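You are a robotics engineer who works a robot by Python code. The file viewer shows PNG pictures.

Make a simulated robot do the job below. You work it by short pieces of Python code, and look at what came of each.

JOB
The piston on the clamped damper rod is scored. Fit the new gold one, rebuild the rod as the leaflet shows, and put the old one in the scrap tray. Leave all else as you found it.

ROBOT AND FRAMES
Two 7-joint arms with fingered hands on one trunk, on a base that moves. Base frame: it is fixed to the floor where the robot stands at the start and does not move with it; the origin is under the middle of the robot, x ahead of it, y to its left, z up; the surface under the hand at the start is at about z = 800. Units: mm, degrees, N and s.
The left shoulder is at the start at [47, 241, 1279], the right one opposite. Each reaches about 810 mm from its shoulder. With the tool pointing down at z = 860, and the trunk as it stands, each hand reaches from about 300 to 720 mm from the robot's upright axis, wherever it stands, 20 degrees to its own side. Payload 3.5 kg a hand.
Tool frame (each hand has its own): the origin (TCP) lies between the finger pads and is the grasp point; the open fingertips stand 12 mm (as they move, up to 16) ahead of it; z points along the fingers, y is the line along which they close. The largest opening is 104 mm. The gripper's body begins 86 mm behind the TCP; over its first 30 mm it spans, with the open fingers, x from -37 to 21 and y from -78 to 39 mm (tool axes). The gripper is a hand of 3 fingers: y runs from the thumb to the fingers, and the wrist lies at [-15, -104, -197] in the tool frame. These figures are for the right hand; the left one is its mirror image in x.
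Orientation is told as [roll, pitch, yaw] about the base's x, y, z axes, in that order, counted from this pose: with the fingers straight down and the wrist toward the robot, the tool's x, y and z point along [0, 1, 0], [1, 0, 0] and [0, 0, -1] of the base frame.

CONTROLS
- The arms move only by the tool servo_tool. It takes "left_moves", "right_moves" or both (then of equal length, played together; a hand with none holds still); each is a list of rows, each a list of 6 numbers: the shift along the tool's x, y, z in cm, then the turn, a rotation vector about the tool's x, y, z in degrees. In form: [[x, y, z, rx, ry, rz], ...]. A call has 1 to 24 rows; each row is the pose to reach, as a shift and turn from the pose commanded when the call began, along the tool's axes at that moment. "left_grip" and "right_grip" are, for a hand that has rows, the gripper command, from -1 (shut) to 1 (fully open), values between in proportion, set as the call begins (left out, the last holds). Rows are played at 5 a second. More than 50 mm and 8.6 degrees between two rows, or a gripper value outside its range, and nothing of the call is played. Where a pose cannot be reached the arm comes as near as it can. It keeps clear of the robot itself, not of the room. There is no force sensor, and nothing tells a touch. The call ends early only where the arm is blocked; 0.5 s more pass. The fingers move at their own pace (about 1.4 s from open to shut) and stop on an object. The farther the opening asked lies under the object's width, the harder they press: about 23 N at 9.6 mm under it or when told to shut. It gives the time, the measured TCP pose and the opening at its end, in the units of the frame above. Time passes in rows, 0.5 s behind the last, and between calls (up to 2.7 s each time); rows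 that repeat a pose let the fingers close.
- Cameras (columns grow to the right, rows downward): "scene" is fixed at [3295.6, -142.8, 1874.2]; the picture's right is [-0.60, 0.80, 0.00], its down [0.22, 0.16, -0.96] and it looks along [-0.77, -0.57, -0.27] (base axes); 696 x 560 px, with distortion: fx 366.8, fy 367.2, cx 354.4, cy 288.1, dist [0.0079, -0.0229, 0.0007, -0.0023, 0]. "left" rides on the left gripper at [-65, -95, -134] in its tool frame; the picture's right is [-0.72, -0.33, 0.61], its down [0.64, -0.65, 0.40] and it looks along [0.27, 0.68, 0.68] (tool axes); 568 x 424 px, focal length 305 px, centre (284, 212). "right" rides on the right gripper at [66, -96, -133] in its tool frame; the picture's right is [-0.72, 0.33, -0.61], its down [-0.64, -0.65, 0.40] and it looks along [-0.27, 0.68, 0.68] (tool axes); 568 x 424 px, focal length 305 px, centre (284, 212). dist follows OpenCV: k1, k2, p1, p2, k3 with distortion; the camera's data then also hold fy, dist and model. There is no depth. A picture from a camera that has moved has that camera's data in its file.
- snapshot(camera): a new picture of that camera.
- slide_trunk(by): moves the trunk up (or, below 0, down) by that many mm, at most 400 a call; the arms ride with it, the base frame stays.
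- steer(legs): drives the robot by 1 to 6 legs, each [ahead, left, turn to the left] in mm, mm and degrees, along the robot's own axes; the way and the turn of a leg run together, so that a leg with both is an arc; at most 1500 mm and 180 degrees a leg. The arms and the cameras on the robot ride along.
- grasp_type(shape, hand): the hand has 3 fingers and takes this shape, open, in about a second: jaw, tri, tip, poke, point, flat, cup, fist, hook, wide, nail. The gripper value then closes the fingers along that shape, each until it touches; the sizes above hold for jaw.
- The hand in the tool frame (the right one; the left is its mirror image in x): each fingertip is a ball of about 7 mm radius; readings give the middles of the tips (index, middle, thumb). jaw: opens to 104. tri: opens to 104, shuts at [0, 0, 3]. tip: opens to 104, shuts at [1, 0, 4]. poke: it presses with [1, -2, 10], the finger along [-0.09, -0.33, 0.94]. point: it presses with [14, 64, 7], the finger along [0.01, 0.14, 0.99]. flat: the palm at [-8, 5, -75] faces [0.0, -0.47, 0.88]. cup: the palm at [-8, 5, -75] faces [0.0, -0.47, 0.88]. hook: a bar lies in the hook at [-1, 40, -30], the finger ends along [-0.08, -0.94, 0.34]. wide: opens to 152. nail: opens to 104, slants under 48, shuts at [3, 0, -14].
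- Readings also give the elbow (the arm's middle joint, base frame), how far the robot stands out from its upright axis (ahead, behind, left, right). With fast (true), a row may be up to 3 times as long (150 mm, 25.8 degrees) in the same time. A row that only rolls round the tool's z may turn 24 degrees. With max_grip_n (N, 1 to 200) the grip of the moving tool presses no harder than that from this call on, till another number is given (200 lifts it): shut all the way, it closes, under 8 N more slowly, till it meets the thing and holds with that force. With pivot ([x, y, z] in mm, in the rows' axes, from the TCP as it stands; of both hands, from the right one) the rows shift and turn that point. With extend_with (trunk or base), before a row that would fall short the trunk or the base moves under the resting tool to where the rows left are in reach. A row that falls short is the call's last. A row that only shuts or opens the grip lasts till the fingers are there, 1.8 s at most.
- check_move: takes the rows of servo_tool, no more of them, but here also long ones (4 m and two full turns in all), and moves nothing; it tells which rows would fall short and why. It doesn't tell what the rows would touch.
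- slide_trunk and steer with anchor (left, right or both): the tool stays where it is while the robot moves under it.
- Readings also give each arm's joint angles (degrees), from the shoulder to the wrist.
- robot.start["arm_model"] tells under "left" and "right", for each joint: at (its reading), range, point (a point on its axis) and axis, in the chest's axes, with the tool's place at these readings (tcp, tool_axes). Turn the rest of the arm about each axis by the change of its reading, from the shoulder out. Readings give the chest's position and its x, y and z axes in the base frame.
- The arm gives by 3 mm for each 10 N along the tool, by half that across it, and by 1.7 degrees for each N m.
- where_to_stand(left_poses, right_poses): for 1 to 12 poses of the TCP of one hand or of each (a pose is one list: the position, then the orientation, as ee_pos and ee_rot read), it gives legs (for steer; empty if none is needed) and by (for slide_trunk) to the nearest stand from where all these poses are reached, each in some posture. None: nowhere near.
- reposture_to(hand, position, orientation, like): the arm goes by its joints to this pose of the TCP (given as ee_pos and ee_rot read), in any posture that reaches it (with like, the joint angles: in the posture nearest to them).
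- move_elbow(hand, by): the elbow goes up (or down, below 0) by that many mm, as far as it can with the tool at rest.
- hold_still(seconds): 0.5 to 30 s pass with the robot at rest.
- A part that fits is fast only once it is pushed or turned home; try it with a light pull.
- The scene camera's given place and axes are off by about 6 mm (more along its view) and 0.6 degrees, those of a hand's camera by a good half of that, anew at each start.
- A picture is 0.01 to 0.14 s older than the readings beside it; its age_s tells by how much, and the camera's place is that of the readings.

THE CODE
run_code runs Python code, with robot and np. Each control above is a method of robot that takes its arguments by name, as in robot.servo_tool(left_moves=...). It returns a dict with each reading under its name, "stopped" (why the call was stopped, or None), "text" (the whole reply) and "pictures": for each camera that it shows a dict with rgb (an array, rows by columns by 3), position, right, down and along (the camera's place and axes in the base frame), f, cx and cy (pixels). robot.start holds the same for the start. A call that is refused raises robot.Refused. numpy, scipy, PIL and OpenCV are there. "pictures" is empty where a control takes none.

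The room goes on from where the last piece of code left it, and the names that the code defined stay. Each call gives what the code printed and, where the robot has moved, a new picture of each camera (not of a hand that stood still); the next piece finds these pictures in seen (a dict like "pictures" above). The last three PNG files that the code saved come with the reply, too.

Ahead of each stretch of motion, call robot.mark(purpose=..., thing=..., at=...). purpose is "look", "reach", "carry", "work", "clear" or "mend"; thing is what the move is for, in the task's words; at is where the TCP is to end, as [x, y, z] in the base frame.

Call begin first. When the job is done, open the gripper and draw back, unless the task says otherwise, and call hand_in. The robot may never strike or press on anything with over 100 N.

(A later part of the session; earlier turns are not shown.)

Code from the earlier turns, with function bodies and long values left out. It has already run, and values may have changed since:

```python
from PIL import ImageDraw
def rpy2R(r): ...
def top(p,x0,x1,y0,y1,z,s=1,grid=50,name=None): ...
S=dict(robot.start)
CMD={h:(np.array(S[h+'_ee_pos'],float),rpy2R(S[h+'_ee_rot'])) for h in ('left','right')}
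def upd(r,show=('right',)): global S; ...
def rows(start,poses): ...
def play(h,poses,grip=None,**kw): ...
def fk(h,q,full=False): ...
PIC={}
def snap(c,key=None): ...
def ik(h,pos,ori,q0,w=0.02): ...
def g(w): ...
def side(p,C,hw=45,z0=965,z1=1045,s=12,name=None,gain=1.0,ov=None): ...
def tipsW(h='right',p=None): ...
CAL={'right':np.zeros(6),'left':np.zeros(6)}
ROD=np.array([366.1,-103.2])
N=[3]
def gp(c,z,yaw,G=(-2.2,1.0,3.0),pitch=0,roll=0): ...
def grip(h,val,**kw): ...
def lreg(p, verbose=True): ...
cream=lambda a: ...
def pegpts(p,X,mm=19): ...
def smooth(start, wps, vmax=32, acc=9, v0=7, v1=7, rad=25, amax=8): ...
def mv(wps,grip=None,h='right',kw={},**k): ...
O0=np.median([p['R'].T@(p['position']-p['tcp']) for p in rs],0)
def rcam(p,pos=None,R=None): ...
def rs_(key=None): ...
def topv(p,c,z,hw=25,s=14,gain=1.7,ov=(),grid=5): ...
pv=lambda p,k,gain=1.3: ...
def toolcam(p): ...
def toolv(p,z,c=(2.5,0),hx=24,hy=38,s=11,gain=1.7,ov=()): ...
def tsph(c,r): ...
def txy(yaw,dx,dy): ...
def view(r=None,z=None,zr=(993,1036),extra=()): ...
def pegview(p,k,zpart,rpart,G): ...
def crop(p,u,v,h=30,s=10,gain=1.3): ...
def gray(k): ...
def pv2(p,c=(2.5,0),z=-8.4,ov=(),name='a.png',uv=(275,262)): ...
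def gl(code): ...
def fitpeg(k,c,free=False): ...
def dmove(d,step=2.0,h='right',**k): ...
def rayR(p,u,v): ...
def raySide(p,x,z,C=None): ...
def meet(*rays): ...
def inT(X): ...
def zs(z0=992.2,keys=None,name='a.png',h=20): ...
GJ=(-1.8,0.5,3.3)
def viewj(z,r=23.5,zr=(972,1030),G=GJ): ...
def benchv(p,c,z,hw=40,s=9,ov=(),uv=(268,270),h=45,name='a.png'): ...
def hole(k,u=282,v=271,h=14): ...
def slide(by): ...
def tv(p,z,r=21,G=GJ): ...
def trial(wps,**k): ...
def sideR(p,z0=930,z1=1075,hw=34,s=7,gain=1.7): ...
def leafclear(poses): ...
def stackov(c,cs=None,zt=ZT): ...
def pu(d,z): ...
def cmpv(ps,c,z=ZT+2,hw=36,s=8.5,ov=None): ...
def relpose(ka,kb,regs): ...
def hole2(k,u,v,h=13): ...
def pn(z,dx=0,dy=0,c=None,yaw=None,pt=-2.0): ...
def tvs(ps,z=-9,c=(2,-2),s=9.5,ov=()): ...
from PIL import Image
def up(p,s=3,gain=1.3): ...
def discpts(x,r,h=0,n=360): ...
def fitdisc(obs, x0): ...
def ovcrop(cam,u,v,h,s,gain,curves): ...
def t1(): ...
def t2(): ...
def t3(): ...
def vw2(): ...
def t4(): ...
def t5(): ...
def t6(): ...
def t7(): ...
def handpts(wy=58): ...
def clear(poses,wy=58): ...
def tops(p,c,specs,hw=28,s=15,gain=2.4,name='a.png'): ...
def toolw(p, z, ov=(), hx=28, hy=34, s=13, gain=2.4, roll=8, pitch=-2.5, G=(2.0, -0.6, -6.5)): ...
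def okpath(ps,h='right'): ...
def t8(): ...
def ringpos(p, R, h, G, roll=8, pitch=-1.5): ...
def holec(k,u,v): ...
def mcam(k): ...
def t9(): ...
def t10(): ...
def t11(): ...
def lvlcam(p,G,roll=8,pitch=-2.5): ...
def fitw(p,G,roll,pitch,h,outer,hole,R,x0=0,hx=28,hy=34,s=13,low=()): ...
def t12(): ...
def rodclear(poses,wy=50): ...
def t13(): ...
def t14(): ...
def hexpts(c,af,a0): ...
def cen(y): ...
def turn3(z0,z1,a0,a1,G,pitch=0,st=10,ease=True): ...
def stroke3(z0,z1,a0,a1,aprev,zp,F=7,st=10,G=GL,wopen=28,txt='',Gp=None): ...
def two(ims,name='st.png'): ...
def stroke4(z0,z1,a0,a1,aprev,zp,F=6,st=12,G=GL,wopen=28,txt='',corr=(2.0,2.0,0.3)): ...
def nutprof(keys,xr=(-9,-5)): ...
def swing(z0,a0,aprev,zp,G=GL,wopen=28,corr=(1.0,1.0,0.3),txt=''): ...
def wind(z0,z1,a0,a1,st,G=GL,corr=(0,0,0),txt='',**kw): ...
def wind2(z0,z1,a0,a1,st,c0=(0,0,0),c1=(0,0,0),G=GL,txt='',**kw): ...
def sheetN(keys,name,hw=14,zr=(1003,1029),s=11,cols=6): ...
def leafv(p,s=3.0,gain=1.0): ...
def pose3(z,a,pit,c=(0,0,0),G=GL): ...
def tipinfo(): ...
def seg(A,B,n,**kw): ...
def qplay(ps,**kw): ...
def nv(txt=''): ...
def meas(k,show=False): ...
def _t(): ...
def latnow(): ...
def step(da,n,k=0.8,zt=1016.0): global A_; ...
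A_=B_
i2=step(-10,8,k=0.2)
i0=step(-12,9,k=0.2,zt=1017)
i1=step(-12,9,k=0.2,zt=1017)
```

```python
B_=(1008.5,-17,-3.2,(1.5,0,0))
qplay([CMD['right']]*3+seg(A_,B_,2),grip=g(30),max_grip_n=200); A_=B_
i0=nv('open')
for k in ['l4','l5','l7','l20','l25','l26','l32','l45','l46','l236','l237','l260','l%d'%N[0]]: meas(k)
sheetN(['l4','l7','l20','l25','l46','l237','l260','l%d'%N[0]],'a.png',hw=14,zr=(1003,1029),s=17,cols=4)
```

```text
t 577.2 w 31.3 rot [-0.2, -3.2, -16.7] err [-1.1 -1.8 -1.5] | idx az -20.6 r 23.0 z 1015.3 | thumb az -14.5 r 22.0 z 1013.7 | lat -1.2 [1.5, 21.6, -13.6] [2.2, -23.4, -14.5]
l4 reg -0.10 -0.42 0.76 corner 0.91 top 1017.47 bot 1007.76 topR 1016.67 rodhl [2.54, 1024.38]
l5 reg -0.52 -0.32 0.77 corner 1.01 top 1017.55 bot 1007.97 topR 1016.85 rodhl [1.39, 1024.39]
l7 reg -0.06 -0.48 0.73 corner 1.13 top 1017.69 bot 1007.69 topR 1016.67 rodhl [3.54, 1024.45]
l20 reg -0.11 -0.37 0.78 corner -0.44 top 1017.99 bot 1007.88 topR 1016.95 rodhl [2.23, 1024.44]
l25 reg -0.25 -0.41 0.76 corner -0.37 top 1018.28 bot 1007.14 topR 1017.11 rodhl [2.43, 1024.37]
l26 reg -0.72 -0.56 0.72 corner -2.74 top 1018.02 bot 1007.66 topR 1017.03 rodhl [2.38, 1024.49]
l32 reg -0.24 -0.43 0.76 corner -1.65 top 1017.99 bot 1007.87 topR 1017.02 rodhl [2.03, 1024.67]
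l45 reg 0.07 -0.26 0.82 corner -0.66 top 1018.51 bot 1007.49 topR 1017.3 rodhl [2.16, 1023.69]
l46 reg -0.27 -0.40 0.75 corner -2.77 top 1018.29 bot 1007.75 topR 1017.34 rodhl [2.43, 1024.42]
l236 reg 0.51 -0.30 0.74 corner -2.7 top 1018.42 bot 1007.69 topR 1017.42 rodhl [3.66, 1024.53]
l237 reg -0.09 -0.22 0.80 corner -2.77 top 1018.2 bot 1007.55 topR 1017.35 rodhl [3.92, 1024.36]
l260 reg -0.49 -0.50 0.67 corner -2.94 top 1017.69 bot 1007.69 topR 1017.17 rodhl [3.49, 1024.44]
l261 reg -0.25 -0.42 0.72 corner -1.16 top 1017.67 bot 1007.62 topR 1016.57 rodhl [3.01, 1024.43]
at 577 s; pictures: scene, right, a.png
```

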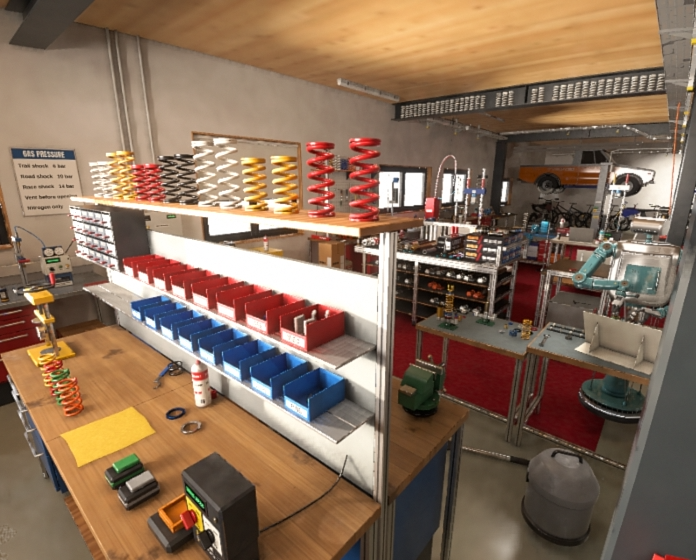

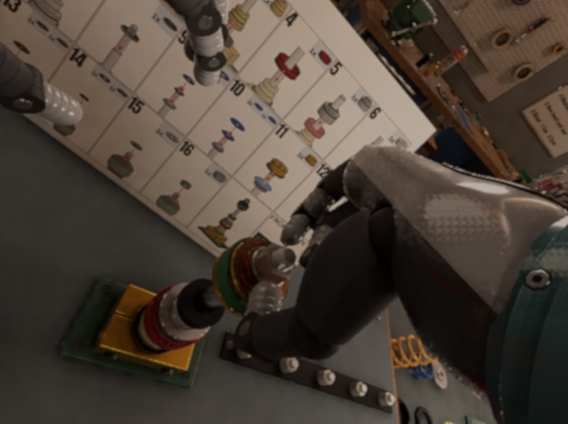

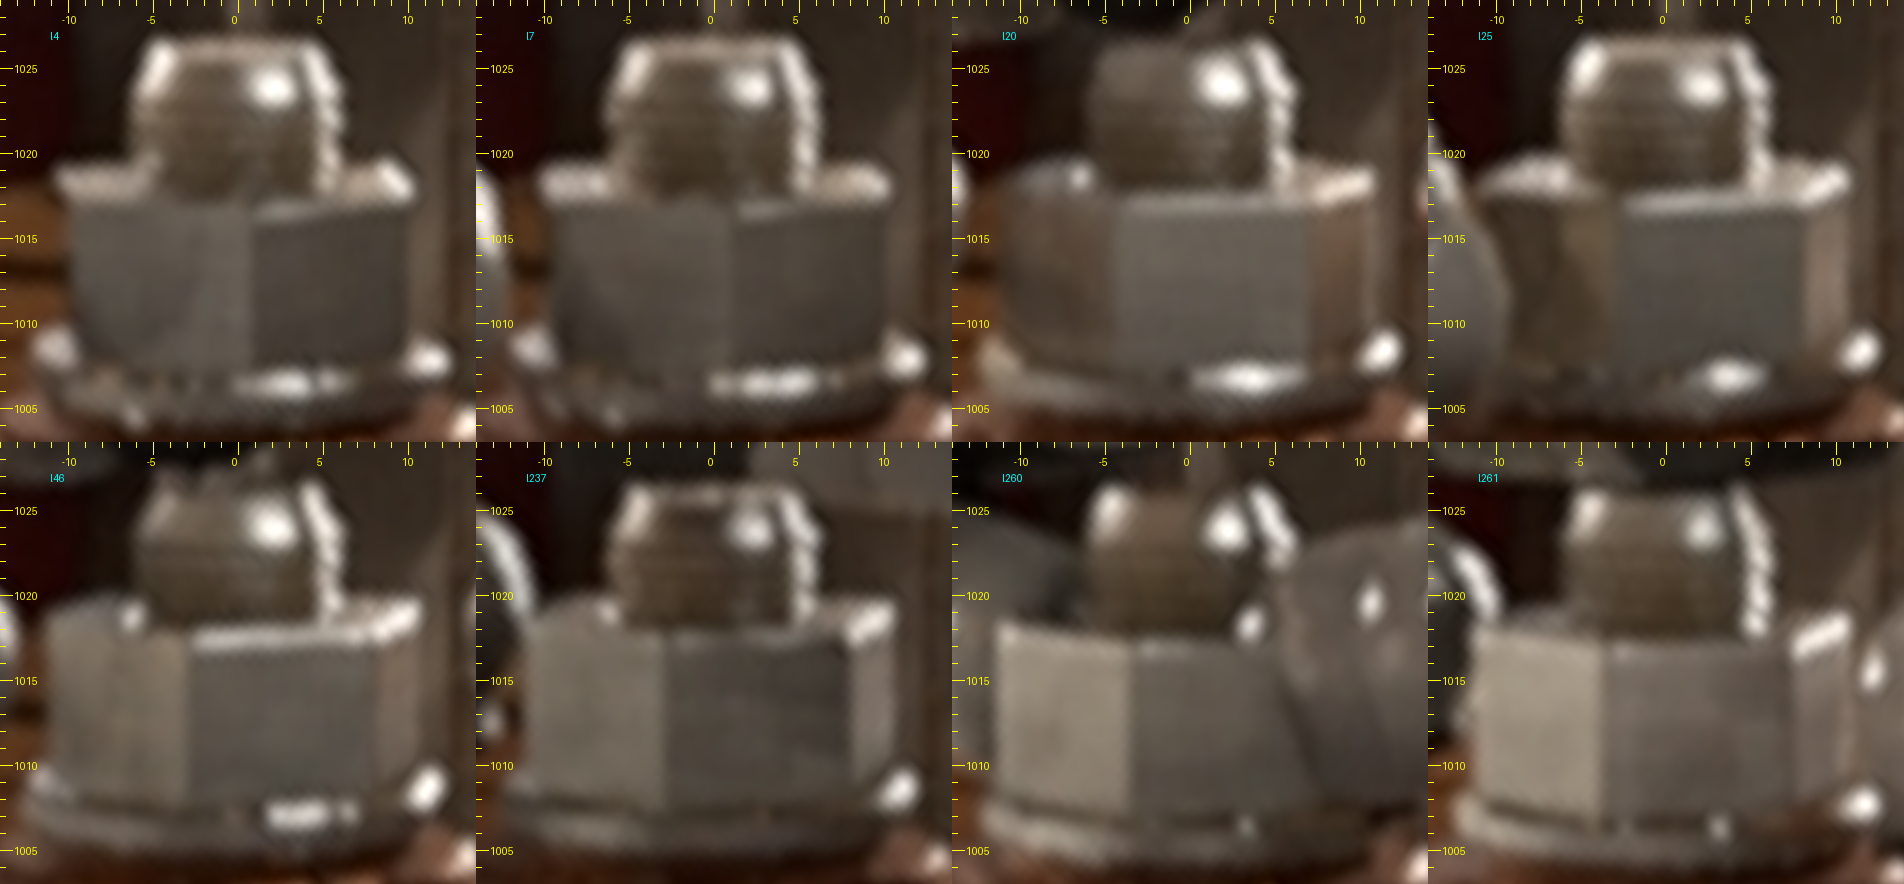

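```python
def _t():
    a=top(PIC['r251'],230,450,20,240,830,4,grid=20).point(lambda v:min(255,v*1.8)); b=top(PIC['r242'],230,450,20,240,830,4,grid=20).point(lambda v:min(255,v*1.8))
    two([a,b],'a.png')
    C=np.array([455,-348,817.])
    sc=[]
    for k,p in PIC.items():
        if k[0]!='r' or not k[1:].isdigit() or int(k[1:])<200: continue
        v=C-np.array(p['position']); d=np.linalg.norm(v); z=v@np.array(p['along'])
        if z<=0: continue
        u=284+305*(v@np.array(p['right']))/z; w=212+305*(v@np.array(p['down']))/z
        if 15<u<553 and 15<w<409: sc.append((k,round(d),int(u),int(w)))
    print(sc)
    print([ (k,np.round(seen[k]['position'],1)) for k in seen])
_t()
print(robot.start['left_ee_pos'],robot.start['left_ee_rot'],robot.start['right_ee_pos'],robot.start['right_ee_rot'])
```

```text
[('r200', 294, 479, 276), ('r201', 293, 479, 275), ('r202', 301, 449, 326), ('r208', 352, 465, 311), ('r209', 351, 474, 303), ('r210', 353, 472, 304), ('r211', 352, 472, 303), ('r212', 363, 446, 310)]
[('scene', array([3295.6, -142.8, 1874.2])), ('right', array([ 287.8,  -14.1, 1128.1])), ('left', array([ 288.8,   97.4, 1047.7]))]
[521.1, 51.8, 1211.3] [0.0, 0.0, 0.0] [412.3, -389.4, 1164.1] [0.0, 0.0, 0.0]
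at 577 s; pictures: a.png
```

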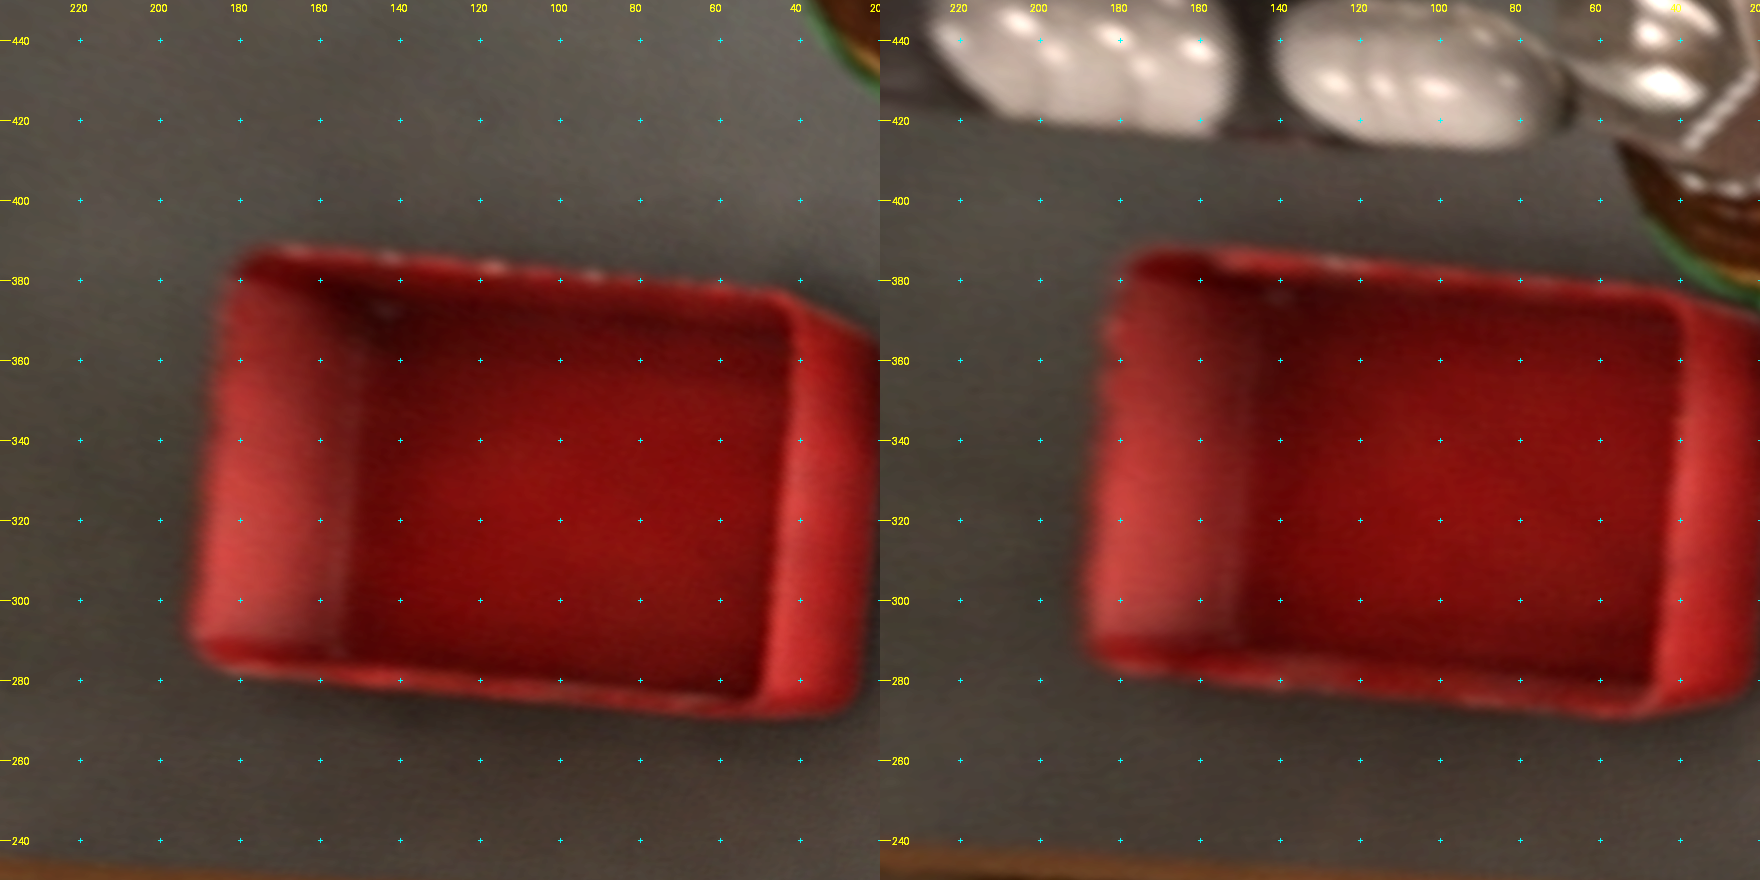

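```python
def _t():
    for yaw in (-45,-20,0,20,45):
        P=gp((455,-348),813,yaw,GJ)
        ps=smooth(CMD['right'],[((CMD['right'][0]+np.array([0,0,50])),[0,0,-15]),((395,-230,1050),[0,0,yaw*.5-8]),((448,-340,930),[0,0,yaw]),P],vmax=40,acc=10,v0=8,v1=6)
        print(yaw,end=' '); okpath(ps); print('    ',leafclear(ps))
_t()
```

```text
-45 rows 15 max dq 8 ik err 0.0 [ 31.  36. -66.  69.   6. -60. 101.] every row is in reach | right fingertips at the last pose, as  {'rod': 17, 'jaws': 115, 'plate': 130, 'stripA': 40, 'stripB': 117, 'nut': 80, 'B1': 147}
     {'cam': 70, 'wrist': 148, 'kn': 75, 'body': 82}
-20 rows 14 max dq 9 ik err 0.0 [ 30.  42. -69.  72.   7. -41.  84.] every row is in reach | right fingertips at the last pose, as  {'rod': 18, 'jaws': 123, 'plate': 137, 'stripA': 32, 'stripB': 107, 'nut': 92, 'B1': 130}
     {'cam': 110, 'wrist': 177, 'kn': 59, 'body': 72}
0 rows 14 max dq 11 ik err 0.0 [ 32.  46. -72.  69.  16. -24.  63.] every row is in reach | right fingertips at the last pose, as  {'rod': 18, 'jaws': 145, 'plate': 153, 'stripA': 29, 'stripB': 108, 'nut': 101, 'B1': 123}
     {'cam': 140, 'wrist': 195, 'kn': 45, 'body': 66}
20 rows 15 max dq 12 ik err 0.0 [ 45.  47. -95.  62.  56.  -5.  22.] every row is in reach | right fingertips at the last pose, as  {'rod': 17, 'jaws': 176, 'plate': 176, 'stripA': 30, 'stripB': 107, 'nut': 121, 'B1': 135}
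     {'cam': 167, 'wrist': 207, 'kn': 36, 'body': 58}
45 rows 15 max dq 33 ik err 0.0 [ 33.  40. -59.  46. 113. -34. -78.] every row is in reach | right fingertips at the last pose, as  {'rod': 18, 'jaws': 170, 'plate': 152, 'stripA': 36, 'stripB': 116, 'nut': 115, 'B1': 169}
     {'cam': 194, 'wrist': 213, 'kn': 33, 'body': 56}
at 577 s; pictures: scene
```

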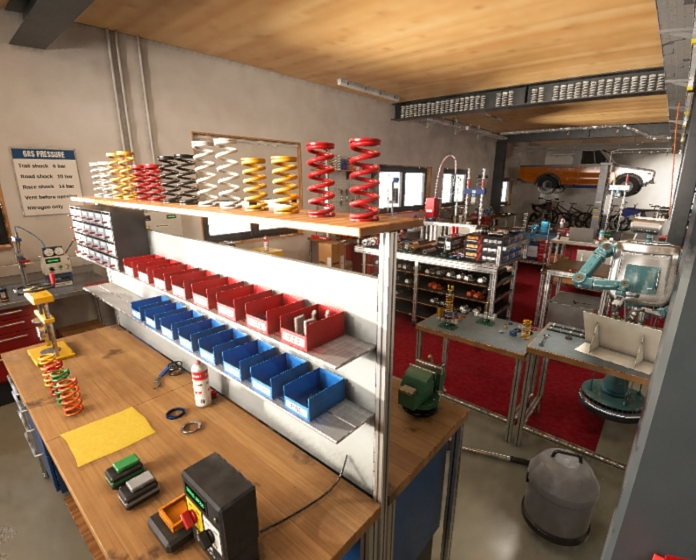

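```python
def armclear(h,ps,q):
    m=999; mq=0; me=0
    for p_,R_ in ps:
        q2,e=ik(h,p_,R_,q); mq=max(mq,np.abs(q2-q).max()); me=max(me,e); q=q2
        pos,R,pts=fk(h,q,True); L=[pts[3],pts[4],pts[5],pts[6],pos-R[:,2]*100+R[:,1]*-20]
        for a,b in zip(L[:-1],L[1:]):
            X=a+(b-a)*np.linspace(0,1,15)[:,None]; d=np.hypot(np.maximum(np.hypot(X[:,0]-ROD[0],X[:,1]-ROD[1])-24,0),np.maximum(X[:,2]-1026,0)); m=min(m,d.min())
    return round(m),round(mq),round(me,1),q.round(),np.round(pts[3]),np.round(pts[5])
def _t():
    q0=np.array([30,42,-69,72,7,-41,84.]); P=gp((455,-348),813,-20,GJ); st=(P[0],rpy2R(P[1]))
    for yaw in (0,20,40,60,85):
        E=gp((330,110),817,yaw,GJ)
        ps=smooth(st,[((452,-346,900),[0,0,-18]),((385,-235,1065),[0,0,-20+(yaw+20)*.3]),((345,-70,1085),[0,0,-20+(yaw+20)*.6]),((E[0][0],E[0][1]-8,960),[0,0,yaw]),E],vmax=45,acc=12,v0=8,v1=6,rad=70)
        print(yaw,len(ps),armclear('right',ps,q0),rodclear(ps),leafclear(ps))
        r=robot.check_move(right_moves=rows(CMD['right'],ps[::2]+[ps[-1]])); print('   ',r['text'][:150].replace('\n',' | '))
    for tg,o in (((440,270,1130),[0,-30,-45]),((450,260,1160),[0,-20,-30]),((430,280,1100),[0,-43,-55])):
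        ps=smooth(CMD['left'],[(tg,o)],vmax=30,acc=8,v0=6,v1=6); okpath(ps,'left'); print(armclear('left',ps,np.array(S['left_joint angles'])))
_t()
```

```text
0 21 (143, 10, np.float64(0.0), array([ 33., -12., -96.,  56.,  -5., -69.,  98.]), array([ 176., -149., 1142.]), array([ 225.,   97., 1018.])) 68.8 {'cam': 116, 'wrist': 182, 'kn': 61, 'body': 70}
    right hand would fall short: row 10, 11, 12 (row 10: the arm would meet the other arm; short by 49.0 mm and 0.0 degrees; the last pose is in reach wit
20 21 (133, 10, np.float64(0.0), array([ 34.,  -5., -96.,  64.,  -4., -57.,  81.]), array([ 188., -186., 1138.]), array([ 236.,   62., 1018.])) 70.3 {'cam': 116, 'wrist': 182, 'kn': 58, 'body': 70}
    every row is in reach | right fingertips at the last pose, as now bent (base frame): [[347.0, 119.0, 833.0], [327.0, 100.0, 867.0], [305.0, 104.0, 834.0
40 21 (112, 10, np.float64(0.0), array([ 35.,   0., -94.,  67.,   3., -44.,  59.]), array([ 196., -212., 1139.]), array([ 258.,   32., 1018.])) 72.0 {'cam': 116, 'wrist': 182, 'kn': 57, 'body': 69}
    every row is in reach | right fingertips at the last pose, as now bent (base frame): [[342.0, 125.0, 833.0], [329.0, 100.0, 867.0], [308.0, 96.0, 834.0]
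60 21 (84, 10, np.float64(0.0), array([ 39.,   2., -94.,  65.,  23., -32.,  29.]), array([ 211., -222., 1149.]), array([ 289.,   12., 1018.])) 67.6 {'cam': 116, 'wrist': 182, 'kn': 54, 'body': 69}
    every row is in reach | right fingertips at the last pose, as now bent (base frame): [[336.0, 129.0, 833.0], [332.0, 101.0, 867.0], [313.0, 90.0, 834.0]
85 22 (55, 12, np.float64(0.0), array([ 43.,  -0., -95.,  55.,  70., -28., -32.]), array([ 228., -209., 1165.]), array([ 334.,    4., 1018.])) 41.1 {'cam': 116, 'wrist': 182, 'kn': 52, 'body': 69}
    every row is in reach | right fingertips at the last pose, as now bent (base frame): [[326.0, 130.0, 833.0], [335.0, 103.0, 867.0], [322.0, 85.0, 834.0]
rows 13 max dq 15 ik err 0.0 [  99.   80. -127.  114.   16.    9.   58.] every row is in reach | left fingertips at the last pose, as n 
(164, 15, np.float64(0.0), array([  99.,   80., -127.,  114.,   16.,    9.,   58.]), array([ 103.,  535., 1383.]), array([ 317.,  414., 1249.]))
rows 13 max dq 5 ik err 0.0 [ 33.  76. -43. 125.  53. -34.  26.] every row is in reach | left fingertips at the last pose, as n 
(164, 5, np.float64(0.0), array([ 33.,  76., -43., 125.,  53., -34.,  26.]), array([  95.,  530., 1324.]), array([ 314.,  356., 1310.]))
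rows 13 max dq 5 ik err 0.0 [ 50.  77. -84.  98.  17.  37.  46.] every row is in reach | left fingertips at the last pose, as n 
(165, 5, np.float64(0.0), array([ 50.,  77., -84.,  98.,  17.,  37.,  46.]), array([ 101.,  530., 1331.]), array([ 321.,  461., 1173.]))
at 577 s; pictures: scene
```

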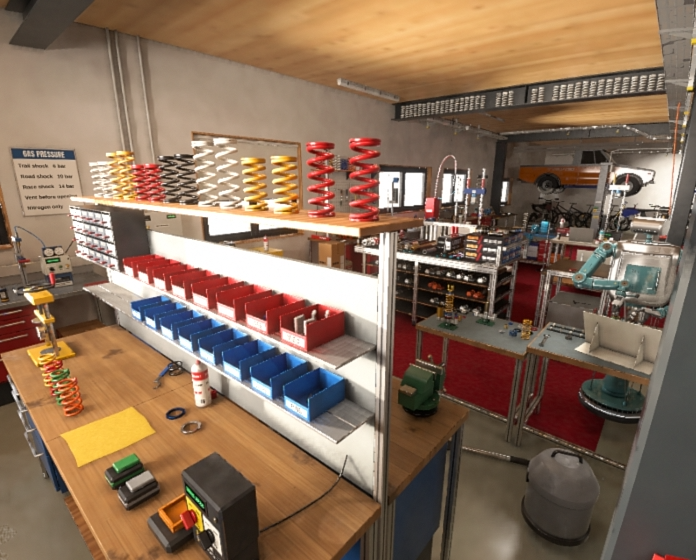

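```python
def _t():
    for tg,o in (((480,280,1040),[0,-35,-25]),((470,280,1020),[0,-40,-20]),((460,270,1020),[0,-43,-30]),((470,300,1000),[0,-35,-10])):
        ps=smooth(CMD['left'],[(tg,o)],vmax=30,acc=8,v0=6,v1=6); okpath(ps,'left'); print(armclear('left',ps,np.array(S['left_joint angles'])))
_t()
```

```text
rows 12 max dq 4 ik err 0.0 [  2.  56. -26. 106.  29.  -8.  21.] every row is in reach | left fingertips at the last pose, as n 
(164, 4, np.float64(0.0), array([  2.,  56., -26., 106.,  29.,  -8.,  21.]), array([  57.,  484., 1212.]), array([ 306.,  378., 1142.]))
rows 12 max dq 6 ik err 0.0 [ -8.  44. -15. 104.  24.  -5.  15.] every row is in reach | left fingertips at the last pose, as n 
(164, 6, np.float64(0.0), array([ -8.,  44., -15., 104.,  24.,  -5.,  15.]), array([  21.,  446., 1168.]), array([ 281.,  365., 1104.]))
rows 12 max dq 4 ik err 0.0 [  0.  56. -32.  99.  33.  11.  14.] every row is in reach | left fingertips at the last pose, as n 
(164, 4, np.float64(0.0), array([  0.,  56., -32.,  99.,  33.,  11.,  14.]), array([  50.,  484., 1211.]), array([ 285.,  388., 1093.]))
rows 13 max dq 6 ik err 0.0 [-10.  34.  -7. 106.  15. -16.  17.] every row is in reach | left fingertips at the last pose, as n 
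(163, 6, np.float64(0.0), array([-10.,  34.,  -7., 106.,  15., -16.,  17.]), array([   5.,  405., 1137.]), array([ 277.,  349., 1102.]))
at 577 s; pictures: scene
```

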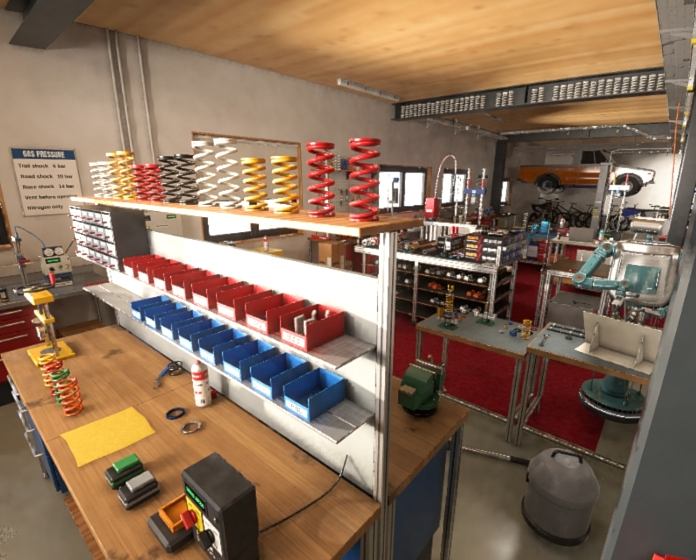

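```python
def _t():
    p_,R_=CMD['right']; tg=np.array([p_[0],p_[1]-4,1052.])
    robot.mark(purpose='clear',thing='nut',at=tg.tolist())
    ps=smooth(CMD['right'],[(p_+np.array([0,0,30]),[0,-1,-17]),(tg,[0,0,-17])],vmax=20,acc=6,v0=6,v1=8)
    play('right',ps,grip=g(40))
    N[0]+=1; p=lreg(snap('left','l%d'%N[0]),False); meas('l%d'%N[0])
    a=side(lreg(PIC['l4'],False),ROD,32,955,1032,11); b=side(p,ROD,32,955,1032,11); two([a,b],'a.png')
_t()
```

```text
right t 578.4 stop None pos [368.0, -110.7, 1050.4] rot [-0.2, 0.0, -16.7] w 40.3 q [43.0, 29.4, -72.5, 127.0, 11.8, -109.9, 89.7]
   err [-0.4 -1.7 -1.6] [-0.2  0.1  0.3]
l262 reg -0.24 -0.41 0.72 corner 1.18 top 1017.62 bot 1007.58 topR 1016.67 rodhl [3.77, 1024.37]
at 578 s; pictures: scene, right, a.png
```

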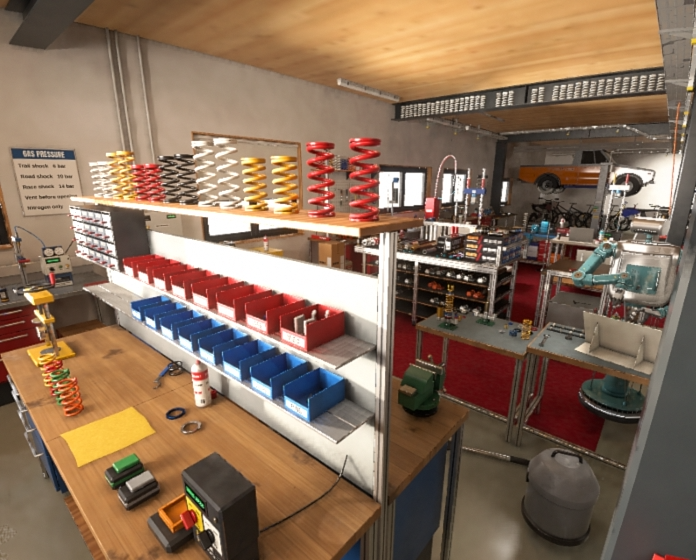

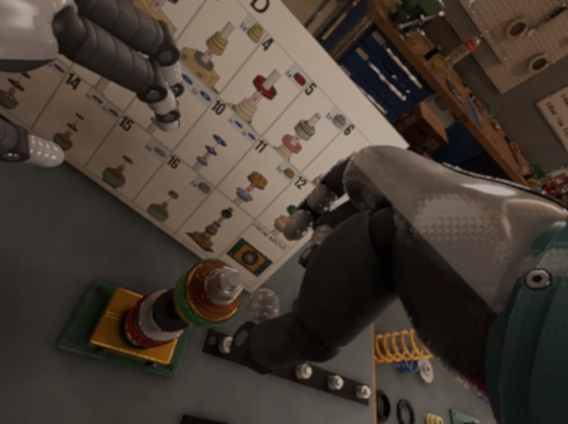

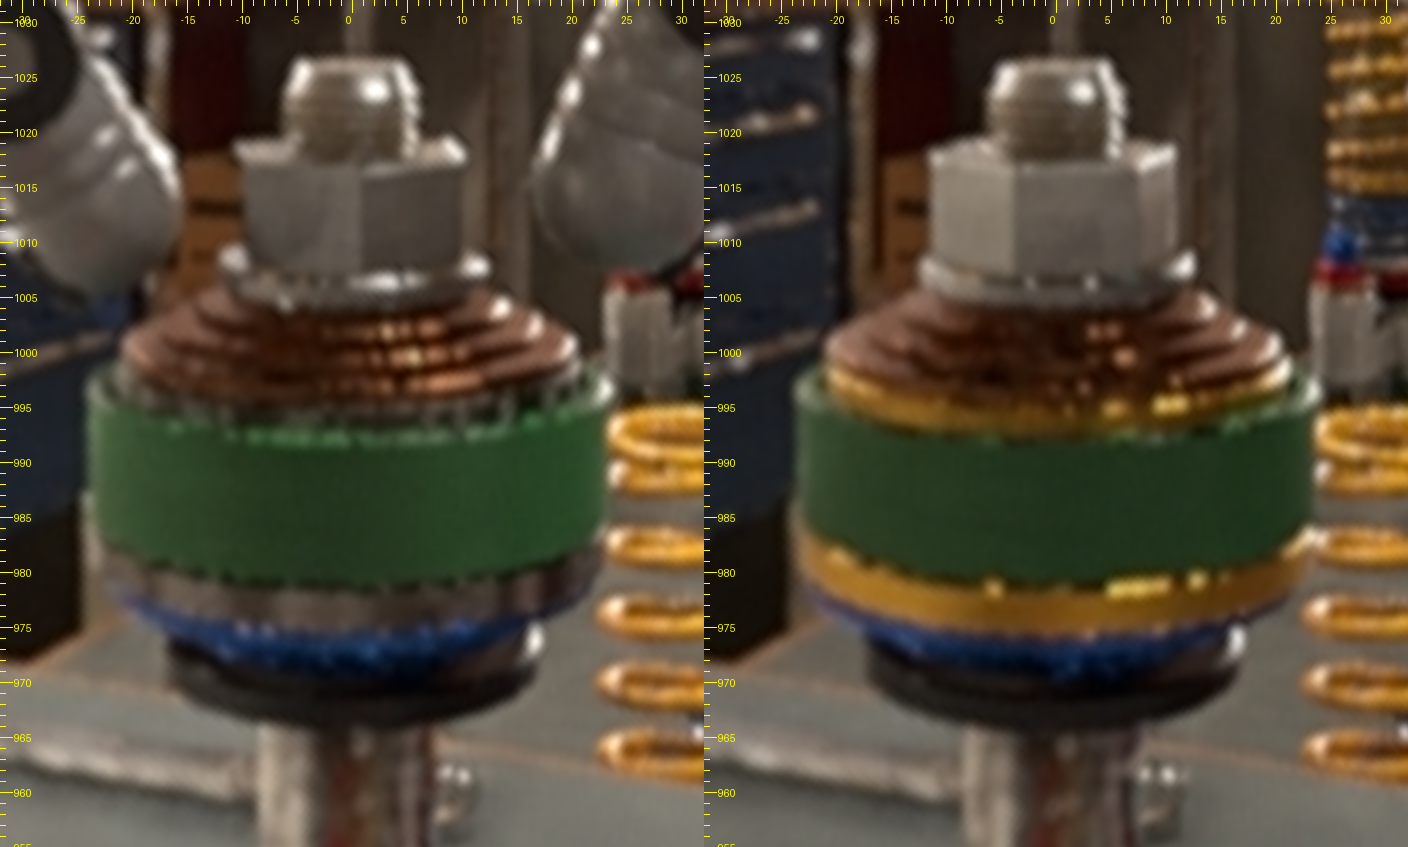

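```python
def play2(pl,pr,**kw):
    n=max(len(pl),len(pr)); pl=pl+[pl[-1]]*(n-len(pl)); pr=pr+[pr[-1]]*(n-len(pr))
    r=robot.servo_tool(left_moves=rows(CMD['left'],pl),right_moves=rows(CMD['right'],pr),**kw); upd(r,('left','right'))
    CMD['left']=pl[-1]; CMD['right']=pr[-1]
    for h in ('left','right'): print('   err',h,np.round(np.array(r[h+'_ee_pos'])-CMD[h][0],1))
    if r['stopped']: print(r['text'])
    return r
def _t():
    P=gp((455,-348),858,-20,GJ)
    pr=smooth(CMD['right'],[((392,-225,1045),[0,0,-18]),((448,-340,935),[0,0,-20]),P],vmax=36,acc=9,v0=8,v1=6,rad=60)
    pl=smooth(CMD['left'],[((470,300,1020),[0,-38,-15])],vmax=30,acc=8,v0=6,v1=6)
    ok=okpath(pr) and okpath(pl,'left'); print(leafclear(pr),rodclear(pr,66),len(pr),len(pl))
    if not ok: return
    robot.mark(purpose='reach',thing='old piston',at=gp((455,-348),813,-20,GJ)[0].tolist())
    upd(robot.grasp_type(shape='jaw',hand='right'))
    play2(pl,pr,right_grip=g(60),max_grip_n=200)
    p=rs_(); topv(p,(455,-348),817.7,40,11,2.2,grid=10).save('tp.png')
_t()
```

```text
rows 13 max dq 8 ik err 0.0 [ 32.  49. -69.  84.  11. -48.  83.] every row is in reach | right fingertips at the last pose, as  {'rod': 54, 'jaws': 157, 'plate': 172, 'stripA': 71, 'stripB': 133, 'nut': 110, 'B1': 162}
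rows 13 max dq 6 ik err 0.0 [-10.  41. -10. 106.  21. -10.  16.] every row is in reach | left fingertips at the last pose, as n 
{'cam': 125, 'wrist': 190, 'kn': 57, 'body': 74} 48.6 13 13
right t 579.3 stop None pos [368.2, -110.5, 1050.1] rot [-0.2, 0.0, -16.7] w 93.5 q [43.0, 29.3, -72.6, 126.9, 11.7, -109.8, 89.7]
left t 582.3 stop None pos [468.8, 302.4, 1017.3] rot [0.0, -37.9, -14.8] w 63.3 q [-10.8, 41.3, -9.4, 105.7, 21.7, -9.3, 15.9]
right t 582.3 stop None pos [453.4, -348.7, 862.6] rot [0.0, 0.0, -20.0] w 59.6 q [31.7, 48.7, -68.4, 83.9, 10.6, -48.1, 82.8]
   err left [-1.2  2.4 -2.7]
   err right [-1.7 -2.6  1.3]
pic r263
at 582 s; pictures: scene, right, left, tp.png
```

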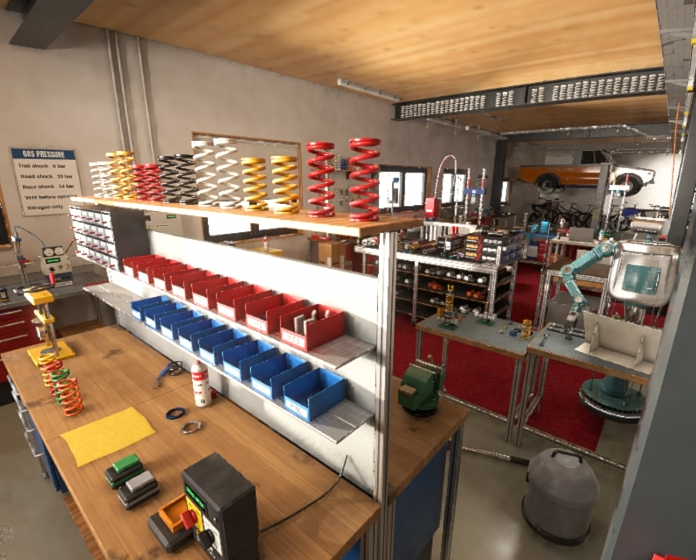

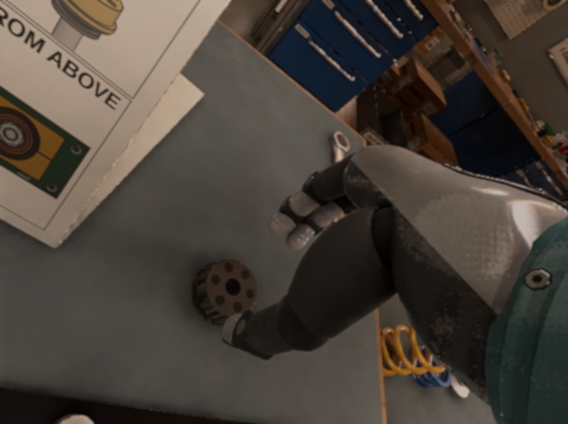

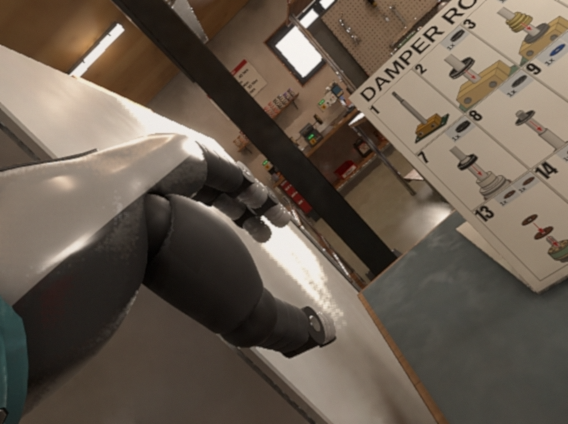

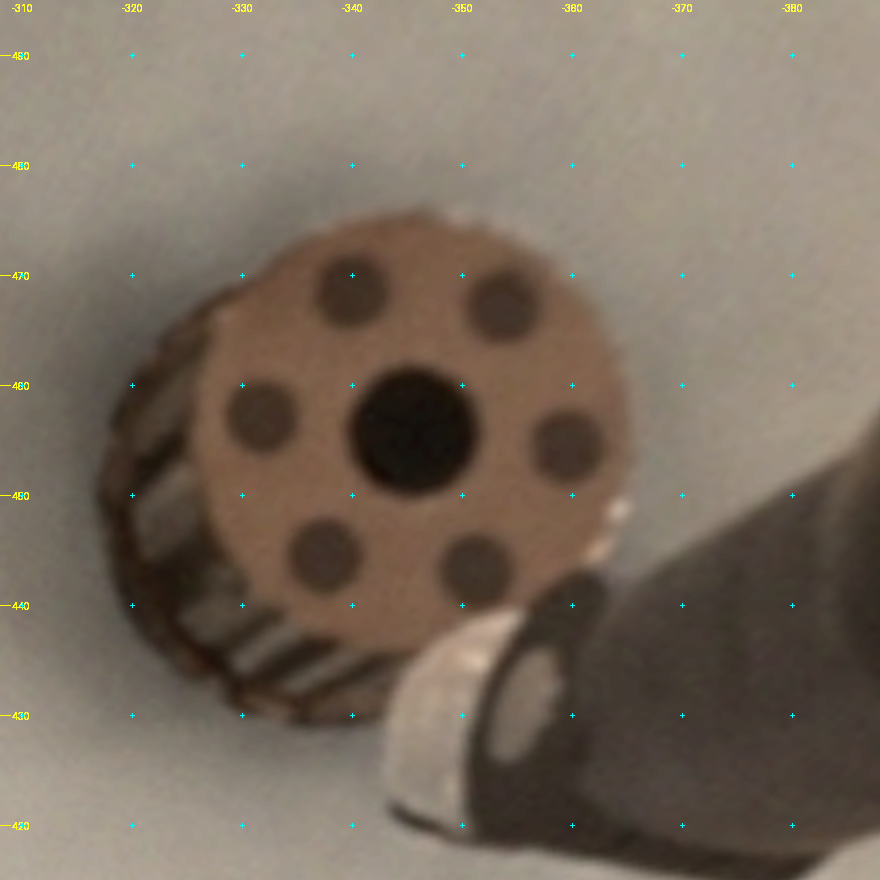

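```python
def _t():
    P=gp((456.4,-344.4),813,-20,GJ)
    robot.mark(purpose='reach',thing='old piston',at=P[0].tolist())
    ps=smooth(CMD['right'],[P],vmax=16,acc=4,v0=6,v1=4)
    play('right',ps,grip=g(56))
    print(np.round(tipsW('right'),1))
    p=rs_(); a=topv(p,(455,-346),817.7,40,10,2.2,grid=10)
    grip('right',-1,max_grip_n=7)
    p=rs_(); b=topv(p,(455,-346),817.7,40,10,2.2,grid=10); two([a,b],'tp.png')
_t()
```

```text
right t 583.8 stop None pos [458.6, -346.3, 827.3] rot [-0.1, -2.1, -20.5] w 54.0 q [29.3, 42.8, -67.2, 73.9, 3.9, -42.9, 85.6]
   err [ 2.1 -3.8 11. ] [-0.8 -1.9 -0.5]
[[ 490.5 -353.4  825. ]
 [ 485.2 -368.3  825.9]
 [ 425.1 -332.9  822.9]]
pic r264
right t 588.9 stop None pos [462.5, -346.1, 827.9] rot [0.2, -2.1, -20.4] w 20.7 q [29.5, 42.8, -67.1, 73.6, 4.0, -42.5, 85.6]
   tips [[4.5, 29.3, 3.0], [-11.3, 20.3, 4.0], [0.9, -0.8, -0.4]] [[491.6, -352.1, 826.0], [477.7, -363.8, 824.6], [462.1, -345.0, 828.3]]
pic r265
at 589 s; pictures: scene, right, tp.png
```

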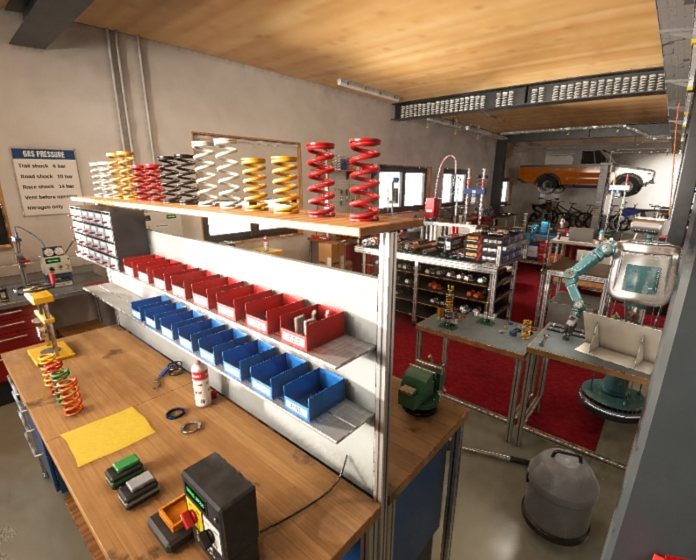

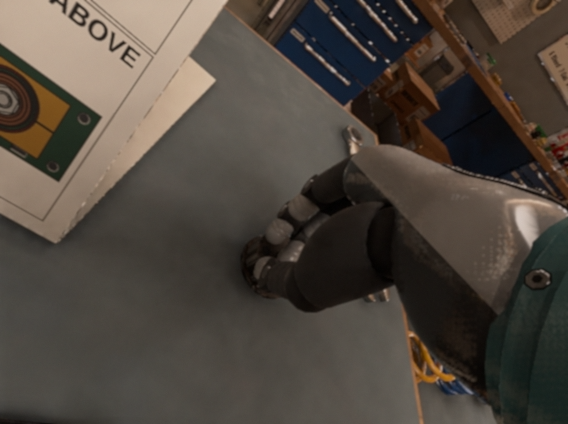

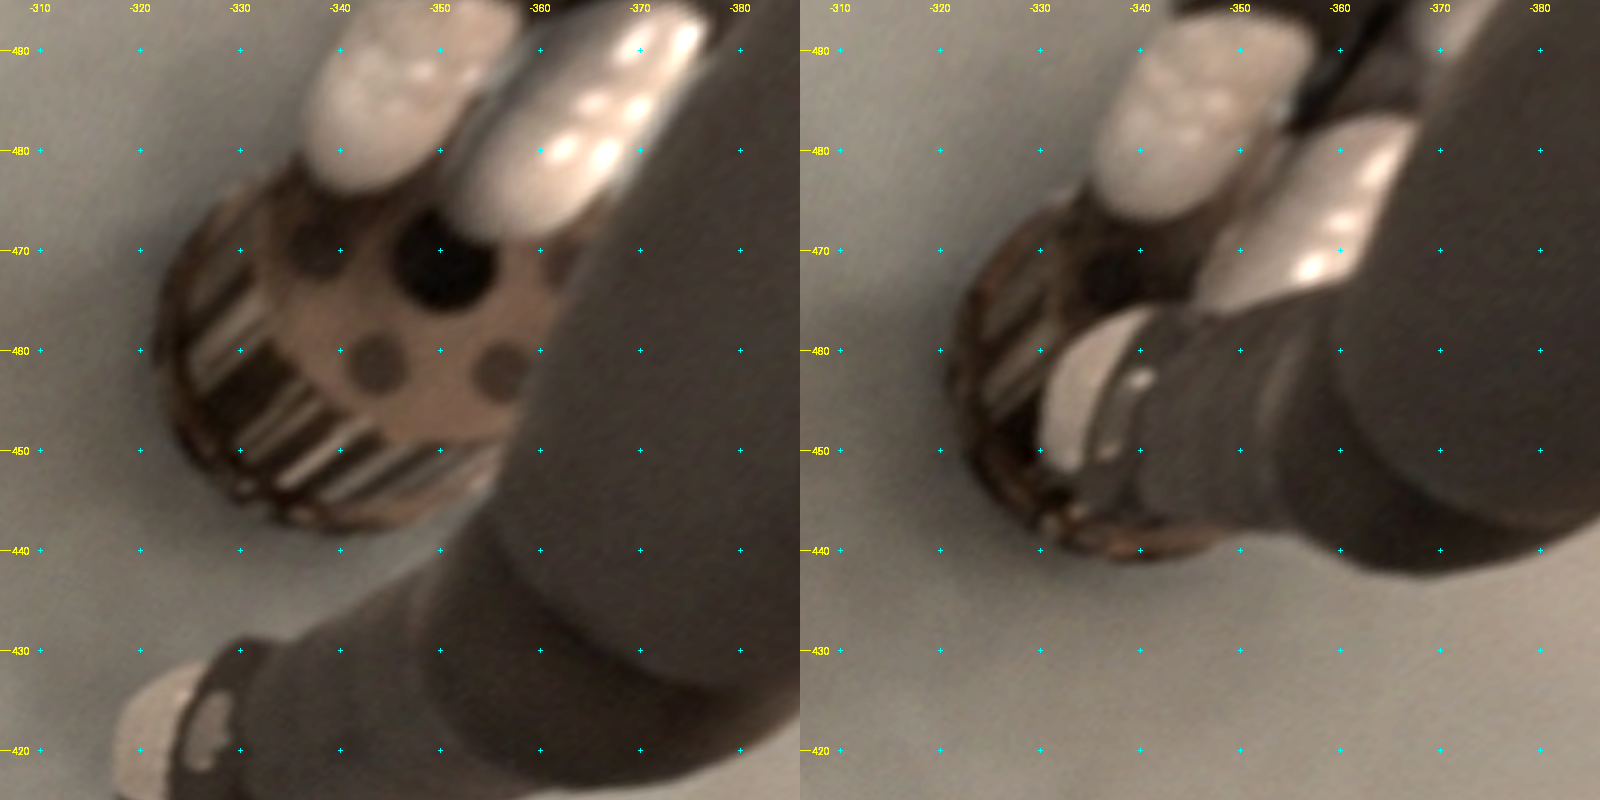

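```python
def _t():
    P=gp((460,-346),848,-20,GJ)
    robot.mark(purpose='mend',thing='old piston',at=P[0].tolist())
    p0=CMD['right']
    ps=[(p0[0]+np.array([0,0,8.]),p0[1]),(p0[0]+np.array([1,0,18.]),p0[1]),(p0[0]+np.array([2,-.5,27.]),p0[1]),(P[0]-np.array([0,0,2]),p0[1]),(P[0],p0[1])]
    play('right',ps[:2])
    play('right',ps[2:],grip=g(70),max_grip_n=200)
    p=rs_(); a=topv(p,(460,-346),817.7,40,10,2.2,grid=10); a.save('tp.png'); print(np.round(p['position'],1),np.round(PIC['r263']['position'],1))
_t()
```

```text
right t 590.2 stop None pos [455.0, -341.9, 833.6] rot [0.0, -0.1, -20.1] w 17.1 q [29.9, 44.4, -67.5, 77.0, 7.6, -44.7, 83.3]
   err [-2.5  0.6 -0.7] [-0.  -0.1 -0.1]
right t 591.3 stop None pos [459.1, -344.6, 850.6] rot [-0.1, 0.0, -20.1] w 70.5 q [30.8, 46.3, -67.0, 80.5, 9.8, -46.9, 81.8]
   err [-1.  -0.5 -0.7] [-0.1  0.  -0.1]
pic r266
[ 388.2 -248.1  992. ] [ 387.9 -253.   994.5]
at 591 s; pictures: scene, right, tp.png
```

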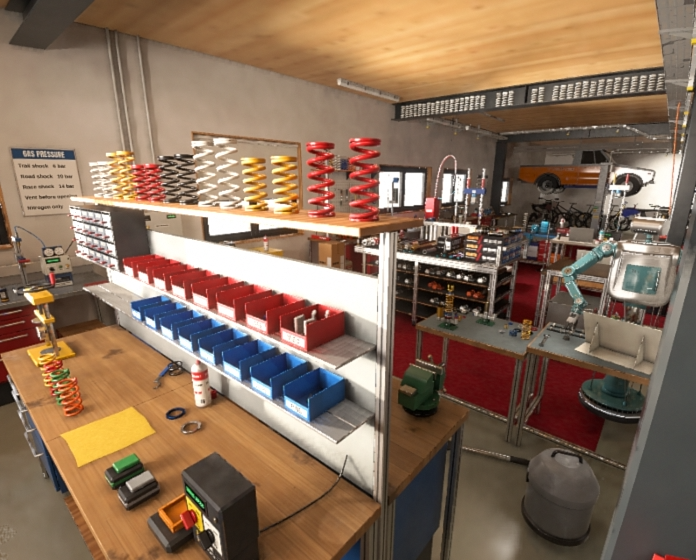

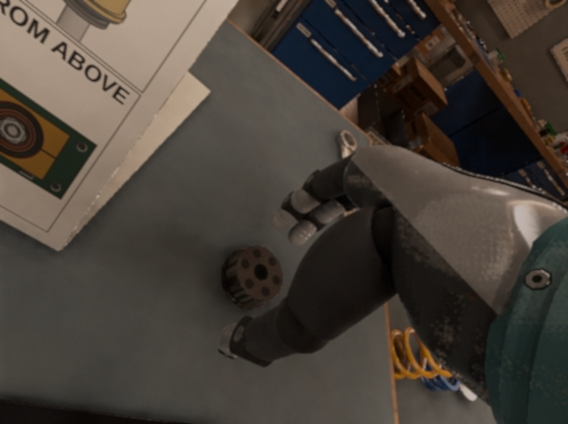

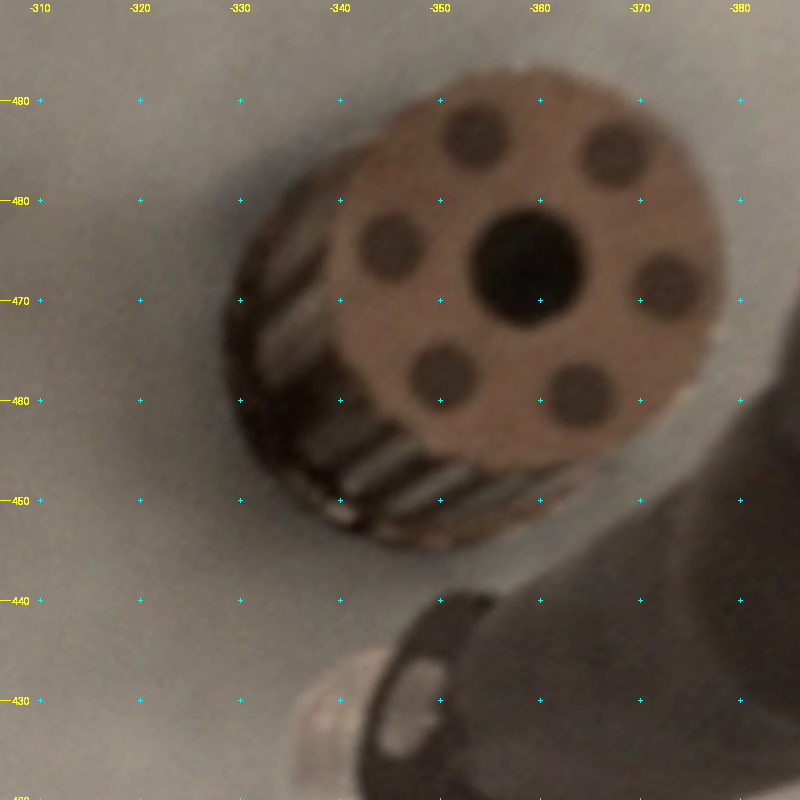

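```python
def _t():
    print(CAL, O0)
    ims=[]
    for k in ['r263','r264','r265','r266']:
        p=PIC[k]
        im=topv(p,(462,-350),817.7,45,5,2.2,grid=10); ImageDraw.Draw(im).text((60,40),k,fill='white'); ims.append(im)
    two(ims,'a.png'); ims=[]
    for k in ['r263','r264','r265','r266']:
        p=PIC[k]
        im=topv(p,(455,-245),800,30,7.5,1.8,grid=10); ImageDraw.Draw(im).text((60,40),k,fill='white'); ims.append(im)
    two(ims,'b.png')
    p=PIC['r266']; im=Image.fromarray(np.clip(p['rgb']*2.0,0,255).astype('u1')).crop((190,170,370,390)).resize((900,1100),Image.LANCZOS); d=ImageDraw.Draw(im)
    for q,col in ((p,'red'),(rcam(p),'cyan')):
        for X in tipsW('right'):
            v=X-np.array(q['position']); z=v@q['along']; u=284+305*(v@q['right'])/z; w=212+305*(v@q['down'])/z; r_=305*7/z
            d.ellipse([(u-r_-190)*5,(w-r_-170)*5,(u+r_-190)*5,(w+r_-170)*5],outline=col)
    im.save('c.png'); print(S['right_fingertips'],S['right_shape'])
_t()
```

```text
{'right': array([ 0.41277072, -4.511478  , -7.86099823,  0.28762695,  0.55548949,
        0.18524607]), 'left': array([ 1.00295043, -4.93657617, -0.33971297, -0.02514252,  0.34814966,
       -0.2628416 ])} [  65.21286591  -95.89828585 -132.87642767]
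[[6.0, 40.8, 4.7], [-10.3, 41.7, 3.9], [0.5, -42.8, 3.3]] jaw
at 591 s; pictures: a.png, b.png, c.png
```

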